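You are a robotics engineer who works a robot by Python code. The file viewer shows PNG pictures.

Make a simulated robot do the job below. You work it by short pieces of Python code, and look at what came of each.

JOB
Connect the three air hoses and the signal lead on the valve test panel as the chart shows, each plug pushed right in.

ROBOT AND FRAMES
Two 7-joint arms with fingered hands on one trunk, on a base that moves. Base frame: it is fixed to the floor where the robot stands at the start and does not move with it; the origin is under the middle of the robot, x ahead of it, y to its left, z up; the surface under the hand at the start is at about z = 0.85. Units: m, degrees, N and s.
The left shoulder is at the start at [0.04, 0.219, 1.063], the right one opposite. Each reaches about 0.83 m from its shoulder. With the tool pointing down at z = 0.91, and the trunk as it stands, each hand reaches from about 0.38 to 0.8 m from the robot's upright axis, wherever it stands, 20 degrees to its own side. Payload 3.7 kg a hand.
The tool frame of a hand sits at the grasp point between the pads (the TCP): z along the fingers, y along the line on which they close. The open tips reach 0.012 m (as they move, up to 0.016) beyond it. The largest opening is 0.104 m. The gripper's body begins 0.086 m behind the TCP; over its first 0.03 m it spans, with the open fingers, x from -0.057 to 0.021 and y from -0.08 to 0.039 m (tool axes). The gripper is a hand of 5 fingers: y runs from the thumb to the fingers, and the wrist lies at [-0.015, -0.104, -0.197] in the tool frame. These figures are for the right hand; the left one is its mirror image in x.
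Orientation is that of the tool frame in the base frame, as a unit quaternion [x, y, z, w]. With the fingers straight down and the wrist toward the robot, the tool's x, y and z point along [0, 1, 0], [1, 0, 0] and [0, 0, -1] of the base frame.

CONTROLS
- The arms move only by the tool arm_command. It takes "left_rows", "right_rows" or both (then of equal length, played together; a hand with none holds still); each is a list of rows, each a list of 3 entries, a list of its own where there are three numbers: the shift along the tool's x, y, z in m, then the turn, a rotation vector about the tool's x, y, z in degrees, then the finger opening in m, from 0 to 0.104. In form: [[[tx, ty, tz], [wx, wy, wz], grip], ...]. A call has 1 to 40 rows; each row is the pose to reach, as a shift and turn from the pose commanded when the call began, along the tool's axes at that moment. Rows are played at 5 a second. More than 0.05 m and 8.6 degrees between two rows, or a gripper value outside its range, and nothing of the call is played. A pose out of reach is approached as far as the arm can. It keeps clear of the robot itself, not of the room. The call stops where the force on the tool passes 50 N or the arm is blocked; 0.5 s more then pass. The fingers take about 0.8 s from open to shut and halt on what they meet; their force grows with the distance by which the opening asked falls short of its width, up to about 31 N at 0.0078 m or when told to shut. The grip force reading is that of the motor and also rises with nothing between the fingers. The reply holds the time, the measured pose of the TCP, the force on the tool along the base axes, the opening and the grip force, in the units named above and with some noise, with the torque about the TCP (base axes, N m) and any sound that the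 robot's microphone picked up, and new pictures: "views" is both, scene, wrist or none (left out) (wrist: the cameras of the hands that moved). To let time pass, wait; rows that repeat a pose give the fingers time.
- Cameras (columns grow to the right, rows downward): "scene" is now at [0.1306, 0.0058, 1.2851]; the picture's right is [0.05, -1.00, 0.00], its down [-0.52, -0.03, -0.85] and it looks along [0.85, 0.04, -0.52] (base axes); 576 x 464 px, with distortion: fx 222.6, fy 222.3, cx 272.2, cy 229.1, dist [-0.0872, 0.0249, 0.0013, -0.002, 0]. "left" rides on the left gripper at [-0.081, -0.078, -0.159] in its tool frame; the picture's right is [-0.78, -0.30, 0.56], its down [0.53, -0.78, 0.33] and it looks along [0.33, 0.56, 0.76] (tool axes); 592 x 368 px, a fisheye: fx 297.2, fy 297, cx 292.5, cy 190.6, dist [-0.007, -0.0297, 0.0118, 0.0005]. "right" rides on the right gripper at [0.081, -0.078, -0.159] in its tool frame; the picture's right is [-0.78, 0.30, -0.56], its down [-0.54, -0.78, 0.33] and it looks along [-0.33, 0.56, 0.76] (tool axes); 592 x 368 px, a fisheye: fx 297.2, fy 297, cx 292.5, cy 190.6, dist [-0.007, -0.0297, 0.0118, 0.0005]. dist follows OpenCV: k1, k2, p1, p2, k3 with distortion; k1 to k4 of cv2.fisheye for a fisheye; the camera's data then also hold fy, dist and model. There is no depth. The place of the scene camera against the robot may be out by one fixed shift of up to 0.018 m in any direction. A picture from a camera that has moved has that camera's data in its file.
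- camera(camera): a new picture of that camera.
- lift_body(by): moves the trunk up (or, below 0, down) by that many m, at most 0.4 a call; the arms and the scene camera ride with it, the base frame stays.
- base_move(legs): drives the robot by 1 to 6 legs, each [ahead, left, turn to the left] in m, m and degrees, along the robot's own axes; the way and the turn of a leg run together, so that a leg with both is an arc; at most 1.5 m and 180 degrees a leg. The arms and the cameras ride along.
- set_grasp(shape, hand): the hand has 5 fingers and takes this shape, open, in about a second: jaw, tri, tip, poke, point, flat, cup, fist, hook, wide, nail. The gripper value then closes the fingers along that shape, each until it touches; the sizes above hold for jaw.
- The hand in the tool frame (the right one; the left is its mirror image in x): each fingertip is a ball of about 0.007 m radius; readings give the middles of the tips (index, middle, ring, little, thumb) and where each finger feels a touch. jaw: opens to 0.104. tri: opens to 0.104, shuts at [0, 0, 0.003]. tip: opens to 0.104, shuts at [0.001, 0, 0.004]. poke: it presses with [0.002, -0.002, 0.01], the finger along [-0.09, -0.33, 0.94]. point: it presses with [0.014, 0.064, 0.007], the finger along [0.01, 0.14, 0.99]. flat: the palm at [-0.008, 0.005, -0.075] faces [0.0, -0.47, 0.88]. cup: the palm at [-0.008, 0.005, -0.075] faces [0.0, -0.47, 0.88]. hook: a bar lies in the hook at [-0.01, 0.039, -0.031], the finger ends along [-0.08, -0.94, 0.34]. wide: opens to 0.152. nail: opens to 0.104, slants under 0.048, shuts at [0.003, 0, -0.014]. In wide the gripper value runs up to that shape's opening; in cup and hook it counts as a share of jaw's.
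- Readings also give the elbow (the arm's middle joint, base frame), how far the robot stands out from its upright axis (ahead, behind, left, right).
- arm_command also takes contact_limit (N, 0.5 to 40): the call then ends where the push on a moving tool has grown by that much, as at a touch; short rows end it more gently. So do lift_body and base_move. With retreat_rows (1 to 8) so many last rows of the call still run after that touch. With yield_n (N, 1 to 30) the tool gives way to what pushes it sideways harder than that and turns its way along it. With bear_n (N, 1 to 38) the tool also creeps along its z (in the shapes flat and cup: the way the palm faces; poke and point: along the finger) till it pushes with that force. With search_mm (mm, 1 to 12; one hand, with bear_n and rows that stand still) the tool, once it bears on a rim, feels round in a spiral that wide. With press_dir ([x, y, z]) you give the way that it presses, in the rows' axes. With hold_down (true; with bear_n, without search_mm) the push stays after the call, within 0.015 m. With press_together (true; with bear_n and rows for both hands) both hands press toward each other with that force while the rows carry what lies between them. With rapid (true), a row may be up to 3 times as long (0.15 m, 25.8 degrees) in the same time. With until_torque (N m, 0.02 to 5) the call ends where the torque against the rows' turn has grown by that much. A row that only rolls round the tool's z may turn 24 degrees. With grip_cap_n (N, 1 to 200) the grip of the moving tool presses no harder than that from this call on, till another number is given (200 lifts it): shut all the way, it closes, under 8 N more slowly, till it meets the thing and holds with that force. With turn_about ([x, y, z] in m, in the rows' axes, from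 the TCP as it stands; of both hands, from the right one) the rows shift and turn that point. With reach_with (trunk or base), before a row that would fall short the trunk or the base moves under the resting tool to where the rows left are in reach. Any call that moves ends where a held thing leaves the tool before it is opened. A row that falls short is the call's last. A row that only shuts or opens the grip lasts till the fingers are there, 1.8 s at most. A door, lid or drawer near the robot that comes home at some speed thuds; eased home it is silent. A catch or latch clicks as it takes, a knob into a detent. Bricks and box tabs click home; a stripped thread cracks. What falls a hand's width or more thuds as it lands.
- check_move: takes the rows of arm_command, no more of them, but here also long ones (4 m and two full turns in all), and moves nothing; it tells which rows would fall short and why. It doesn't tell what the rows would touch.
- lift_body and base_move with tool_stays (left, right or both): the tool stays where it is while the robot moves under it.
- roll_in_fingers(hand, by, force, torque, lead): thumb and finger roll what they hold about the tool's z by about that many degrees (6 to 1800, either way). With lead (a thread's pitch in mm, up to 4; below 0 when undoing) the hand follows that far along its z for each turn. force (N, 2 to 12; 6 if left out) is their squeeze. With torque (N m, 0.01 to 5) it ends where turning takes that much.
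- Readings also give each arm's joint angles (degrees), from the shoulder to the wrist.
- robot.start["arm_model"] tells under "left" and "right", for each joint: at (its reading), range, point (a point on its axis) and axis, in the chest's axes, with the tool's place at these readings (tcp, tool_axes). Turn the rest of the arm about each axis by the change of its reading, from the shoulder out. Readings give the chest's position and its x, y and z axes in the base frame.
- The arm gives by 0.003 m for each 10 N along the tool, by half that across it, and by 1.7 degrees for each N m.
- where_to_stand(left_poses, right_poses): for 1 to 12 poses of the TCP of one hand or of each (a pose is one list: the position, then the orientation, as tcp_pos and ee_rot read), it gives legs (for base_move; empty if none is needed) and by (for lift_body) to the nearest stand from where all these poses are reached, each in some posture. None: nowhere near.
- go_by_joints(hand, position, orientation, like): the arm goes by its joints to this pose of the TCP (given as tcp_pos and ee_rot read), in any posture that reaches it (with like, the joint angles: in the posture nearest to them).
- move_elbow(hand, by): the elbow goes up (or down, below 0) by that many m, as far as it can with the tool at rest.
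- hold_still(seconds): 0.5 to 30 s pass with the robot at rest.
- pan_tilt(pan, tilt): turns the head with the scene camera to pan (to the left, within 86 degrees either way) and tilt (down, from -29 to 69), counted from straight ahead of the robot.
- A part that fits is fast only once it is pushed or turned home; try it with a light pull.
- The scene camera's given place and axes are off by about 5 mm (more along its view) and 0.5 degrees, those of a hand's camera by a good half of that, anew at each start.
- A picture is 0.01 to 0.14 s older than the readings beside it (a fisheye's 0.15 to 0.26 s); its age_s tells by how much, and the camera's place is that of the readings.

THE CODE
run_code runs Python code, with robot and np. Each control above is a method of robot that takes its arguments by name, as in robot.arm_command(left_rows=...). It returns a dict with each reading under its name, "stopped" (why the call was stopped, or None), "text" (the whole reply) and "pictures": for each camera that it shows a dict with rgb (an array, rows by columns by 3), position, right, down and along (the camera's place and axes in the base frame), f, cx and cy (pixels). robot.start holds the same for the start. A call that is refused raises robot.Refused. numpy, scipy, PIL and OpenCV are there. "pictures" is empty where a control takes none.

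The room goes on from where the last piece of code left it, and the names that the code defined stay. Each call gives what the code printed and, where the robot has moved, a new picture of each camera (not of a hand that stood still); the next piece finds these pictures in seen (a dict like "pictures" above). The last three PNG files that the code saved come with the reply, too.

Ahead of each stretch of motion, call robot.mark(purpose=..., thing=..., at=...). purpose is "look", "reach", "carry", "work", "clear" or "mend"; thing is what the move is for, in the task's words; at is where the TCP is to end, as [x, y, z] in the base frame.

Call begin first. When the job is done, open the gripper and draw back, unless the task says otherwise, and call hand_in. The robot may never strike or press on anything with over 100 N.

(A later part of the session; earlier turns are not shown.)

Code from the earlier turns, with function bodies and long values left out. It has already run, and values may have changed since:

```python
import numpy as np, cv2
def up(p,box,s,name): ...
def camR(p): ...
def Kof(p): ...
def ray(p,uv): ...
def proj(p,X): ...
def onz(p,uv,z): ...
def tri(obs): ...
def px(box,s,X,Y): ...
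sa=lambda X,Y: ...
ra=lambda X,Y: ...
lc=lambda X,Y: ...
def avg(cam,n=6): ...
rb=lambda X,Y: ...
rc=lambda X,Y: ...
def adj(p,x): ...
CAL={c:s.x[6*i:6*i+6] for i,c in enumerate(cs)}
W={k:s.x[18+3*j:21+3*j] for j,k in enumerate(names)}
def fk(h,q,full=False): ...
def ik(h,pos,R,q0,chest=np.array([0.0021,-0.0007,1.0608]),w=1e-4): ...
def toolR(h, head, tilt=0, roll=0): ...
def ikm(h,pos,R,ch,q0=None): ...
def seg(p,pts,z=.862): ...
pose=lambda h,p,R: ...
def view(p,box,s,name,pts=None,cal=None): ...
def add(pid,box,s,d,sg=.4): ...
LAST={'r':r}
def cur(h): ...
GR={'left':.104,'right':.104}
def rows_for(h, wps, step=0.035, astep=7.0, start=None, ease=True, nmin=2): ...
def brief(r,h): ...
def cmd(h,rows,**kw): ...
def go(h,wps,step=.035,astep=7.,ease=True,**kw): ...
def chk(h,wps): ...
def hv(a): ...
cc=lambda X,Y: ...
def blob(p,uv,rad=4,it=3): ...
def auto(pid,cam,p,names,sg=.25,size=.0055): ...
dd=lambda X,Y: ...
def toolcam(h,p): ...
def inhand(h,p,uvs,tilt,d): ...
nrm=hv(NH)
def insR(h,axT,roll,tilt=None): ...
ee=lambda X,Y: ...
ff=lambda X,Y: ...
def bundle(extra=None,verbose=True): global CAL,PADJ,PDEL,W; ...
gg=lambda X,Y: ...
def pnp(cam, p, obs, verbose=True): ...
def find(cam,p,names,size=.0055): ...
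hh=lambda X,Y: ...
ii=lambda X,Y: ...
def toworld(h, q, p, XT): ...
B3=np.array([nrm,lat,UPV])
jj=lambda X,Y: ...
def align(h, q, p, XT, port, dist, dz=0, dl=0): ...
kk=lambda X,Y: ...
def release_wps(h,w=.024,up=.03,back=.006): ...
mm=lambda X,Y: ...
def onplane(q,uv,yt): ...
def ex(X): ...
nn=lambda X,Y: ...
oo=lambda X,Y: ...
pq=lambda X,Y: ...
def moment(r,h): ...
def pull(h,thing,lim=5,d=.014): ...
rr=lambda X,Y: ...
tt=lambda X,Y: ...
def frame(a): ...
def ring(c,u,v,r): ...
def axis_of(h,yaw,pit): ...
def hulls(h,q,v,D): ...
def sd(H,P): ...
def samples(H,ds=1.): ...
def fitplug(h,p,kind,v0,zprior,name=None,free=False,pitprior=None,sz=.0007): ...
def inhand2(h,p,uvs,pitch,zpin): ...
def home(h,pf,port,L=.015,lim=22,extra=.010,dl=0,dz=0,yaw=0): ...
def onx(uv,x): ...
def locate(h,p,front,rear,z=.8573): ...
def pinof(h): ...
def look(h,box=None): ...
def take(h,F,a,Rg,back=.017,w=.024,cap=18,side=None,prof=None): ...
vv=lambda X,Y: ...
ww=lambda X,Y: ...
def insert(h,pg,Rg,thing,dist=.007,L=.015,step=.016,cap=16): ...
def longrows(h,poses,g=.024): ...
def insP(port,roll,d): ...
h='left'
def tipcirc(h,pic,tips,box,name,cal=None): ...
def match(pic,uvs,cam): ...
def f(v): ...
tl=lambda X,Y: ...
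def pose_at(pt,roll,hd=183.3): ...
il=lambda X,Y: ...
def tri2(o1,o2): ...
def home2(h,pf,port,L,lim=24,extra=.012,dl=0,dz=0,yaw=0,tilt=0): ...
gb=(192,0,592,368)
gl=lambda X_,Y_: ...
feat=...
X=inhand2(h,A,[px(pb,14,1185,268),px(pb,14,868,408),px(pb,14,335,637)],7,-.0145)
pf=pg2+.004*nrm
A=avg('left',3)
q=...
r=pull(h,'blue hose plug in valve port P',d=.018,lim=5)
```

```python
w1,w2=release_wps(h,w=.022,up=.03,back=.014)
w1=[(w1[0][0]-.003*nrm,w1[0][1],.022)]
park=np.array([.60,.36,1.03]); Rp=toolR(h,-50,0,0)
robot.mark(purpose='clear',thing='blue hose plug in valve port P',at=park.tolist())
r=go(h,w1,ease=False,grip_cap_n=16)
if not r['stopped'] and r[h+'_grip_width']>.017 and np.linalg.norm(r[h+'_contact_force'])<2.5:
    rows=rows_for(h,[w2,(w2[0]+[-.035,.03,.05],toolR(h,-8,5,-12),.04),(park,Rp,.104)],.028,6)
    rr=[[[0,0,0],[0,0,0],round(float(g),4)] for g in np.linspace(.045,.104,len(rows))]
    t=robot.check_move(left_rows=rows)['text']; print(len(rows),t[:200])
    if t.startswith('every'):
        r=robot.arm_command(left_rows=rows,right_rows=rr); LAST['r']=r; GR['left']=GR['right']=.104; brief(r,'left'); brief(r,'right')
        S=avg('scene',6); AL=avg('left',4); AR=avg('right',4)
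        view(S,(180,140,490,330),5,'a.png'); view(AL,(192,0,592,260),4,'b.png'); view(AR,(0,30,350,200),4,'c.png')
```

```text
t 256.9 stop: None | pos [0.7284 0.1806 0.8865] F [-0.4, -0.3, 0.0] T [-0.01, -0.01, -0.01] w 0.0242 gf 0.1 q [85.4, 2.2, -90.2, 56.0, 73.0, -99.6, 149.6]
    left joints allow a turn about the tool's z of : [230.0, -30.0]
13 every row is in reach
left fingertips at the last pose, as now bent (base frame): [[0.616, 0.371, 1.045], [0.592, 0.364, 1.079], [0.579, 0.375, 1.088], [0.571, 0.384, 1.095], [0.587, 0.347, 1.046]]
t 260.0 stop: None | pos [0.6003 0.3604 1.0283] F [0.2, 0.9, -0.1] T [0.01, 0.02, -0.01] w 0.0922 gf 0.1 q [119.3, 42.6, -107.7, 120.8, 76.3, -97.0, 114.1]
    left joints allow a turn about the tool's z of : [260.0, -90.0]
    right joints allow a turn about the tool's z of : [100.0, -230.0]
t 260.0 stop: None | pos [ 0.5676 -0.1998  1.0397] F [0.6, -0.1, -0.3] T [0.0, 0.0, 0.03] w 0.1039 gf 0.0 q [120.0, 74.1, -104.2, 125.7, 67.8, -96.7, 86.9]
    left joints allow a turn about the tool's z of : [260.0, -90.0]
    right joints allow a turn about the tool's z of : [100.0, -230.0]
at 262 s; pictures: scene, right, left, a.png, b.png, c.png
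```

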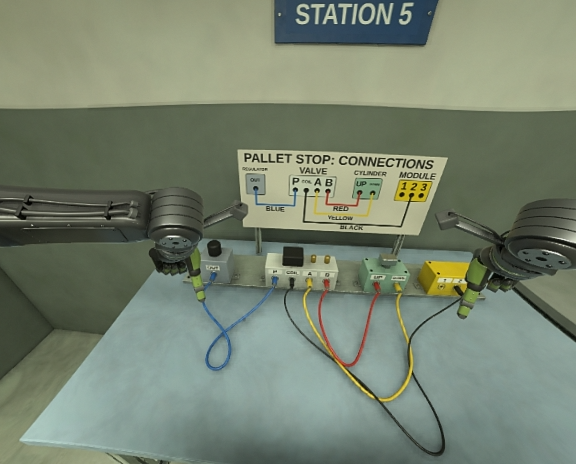

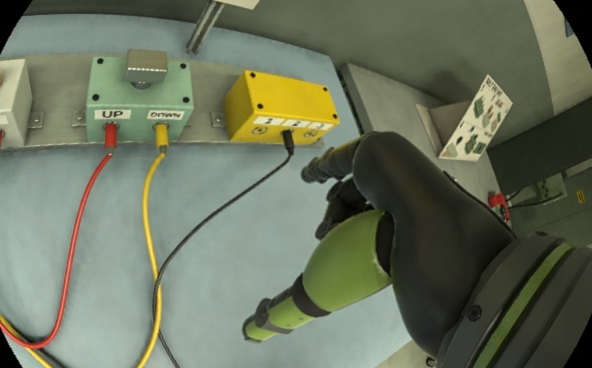

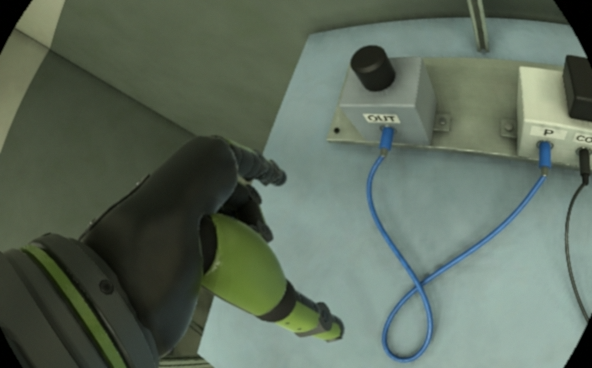

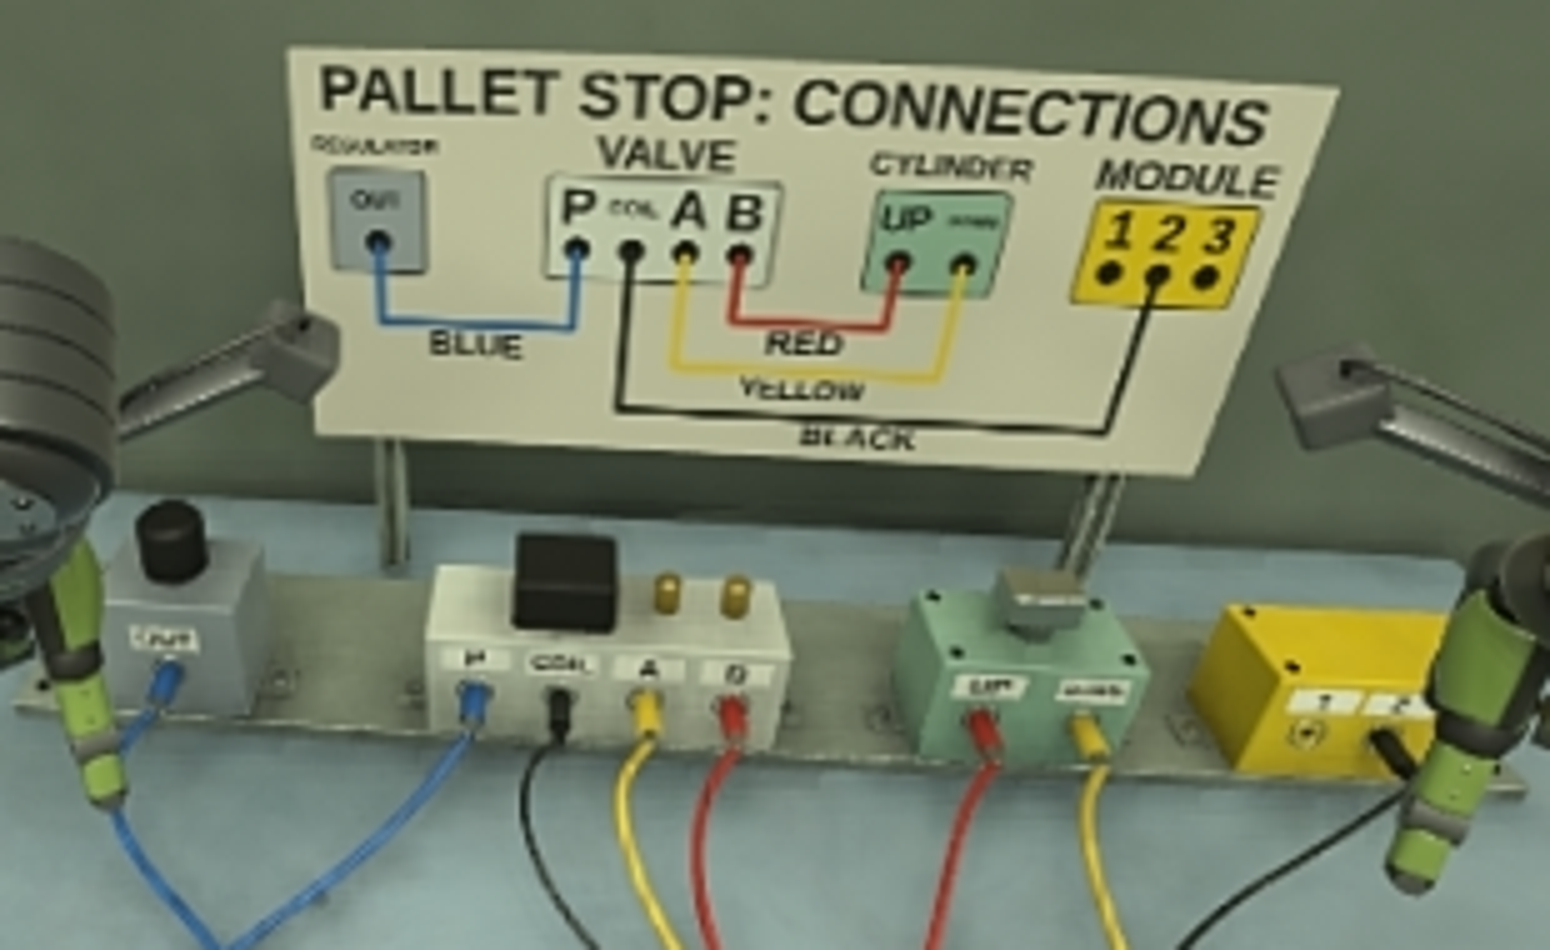

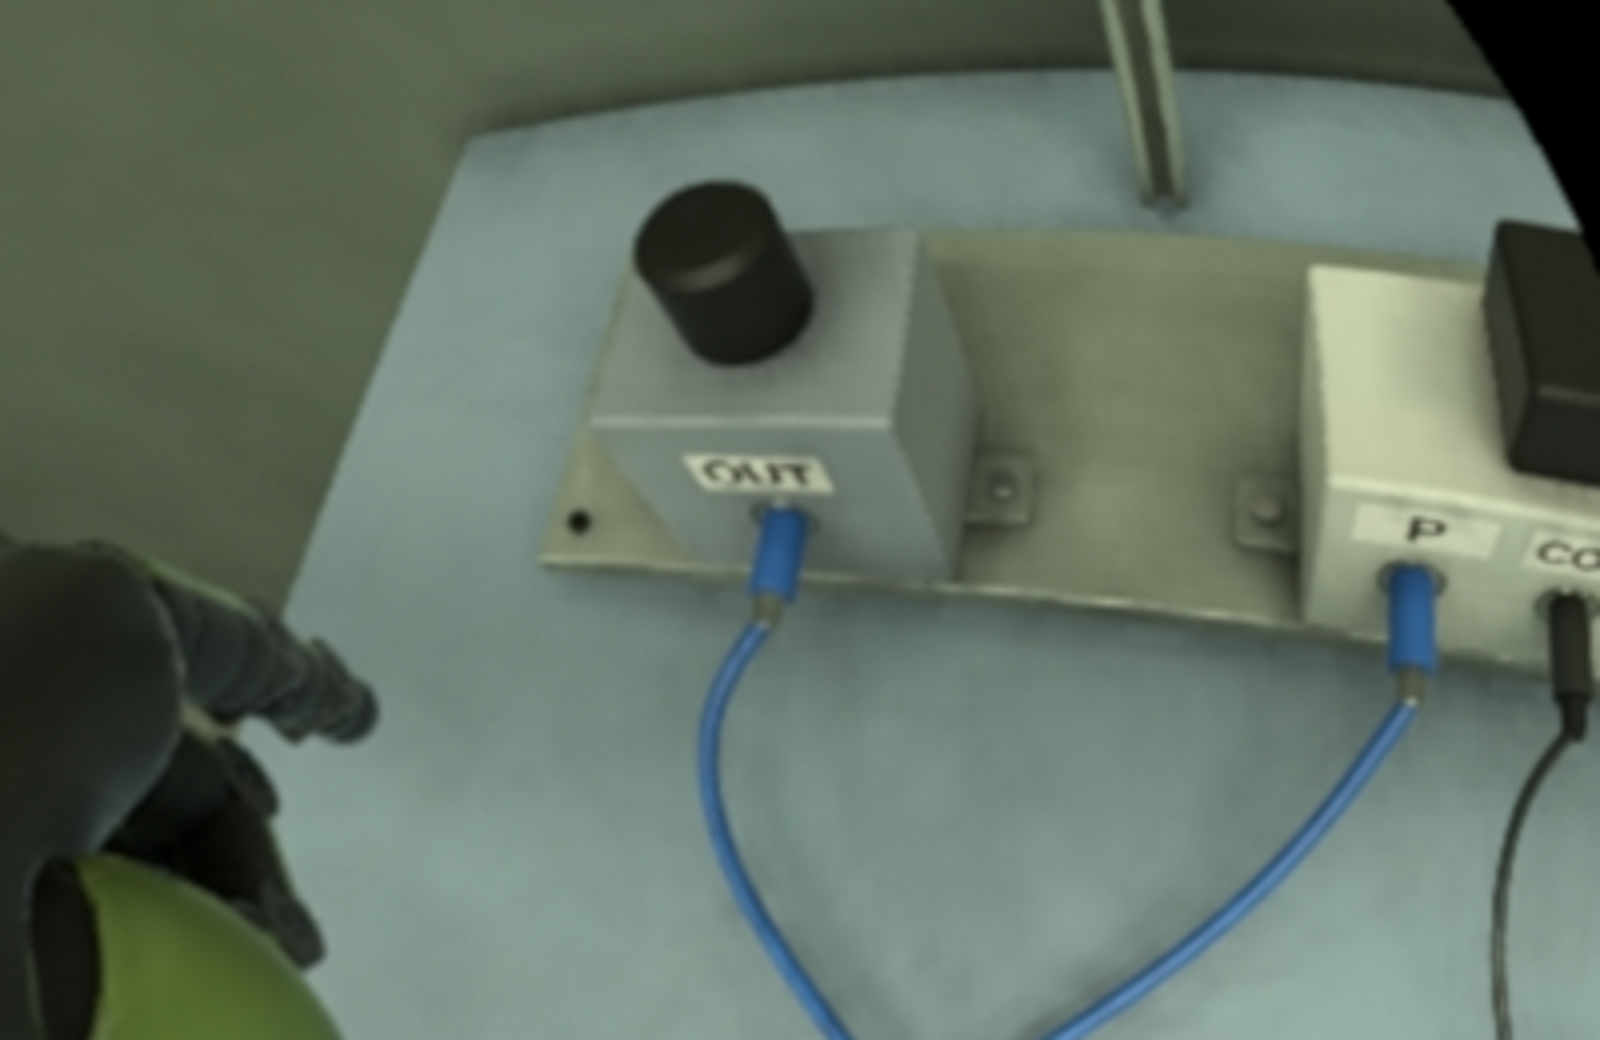

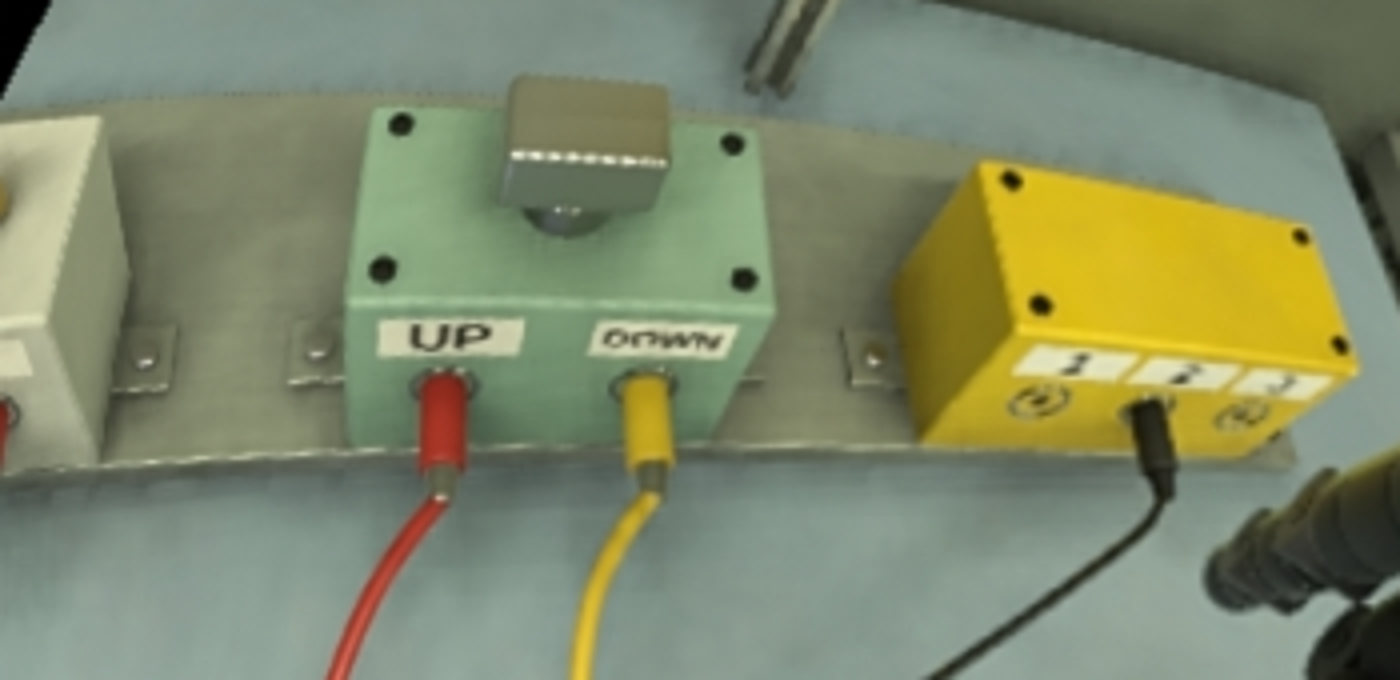

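Request:
hand_in()

```text
Handed in.
```

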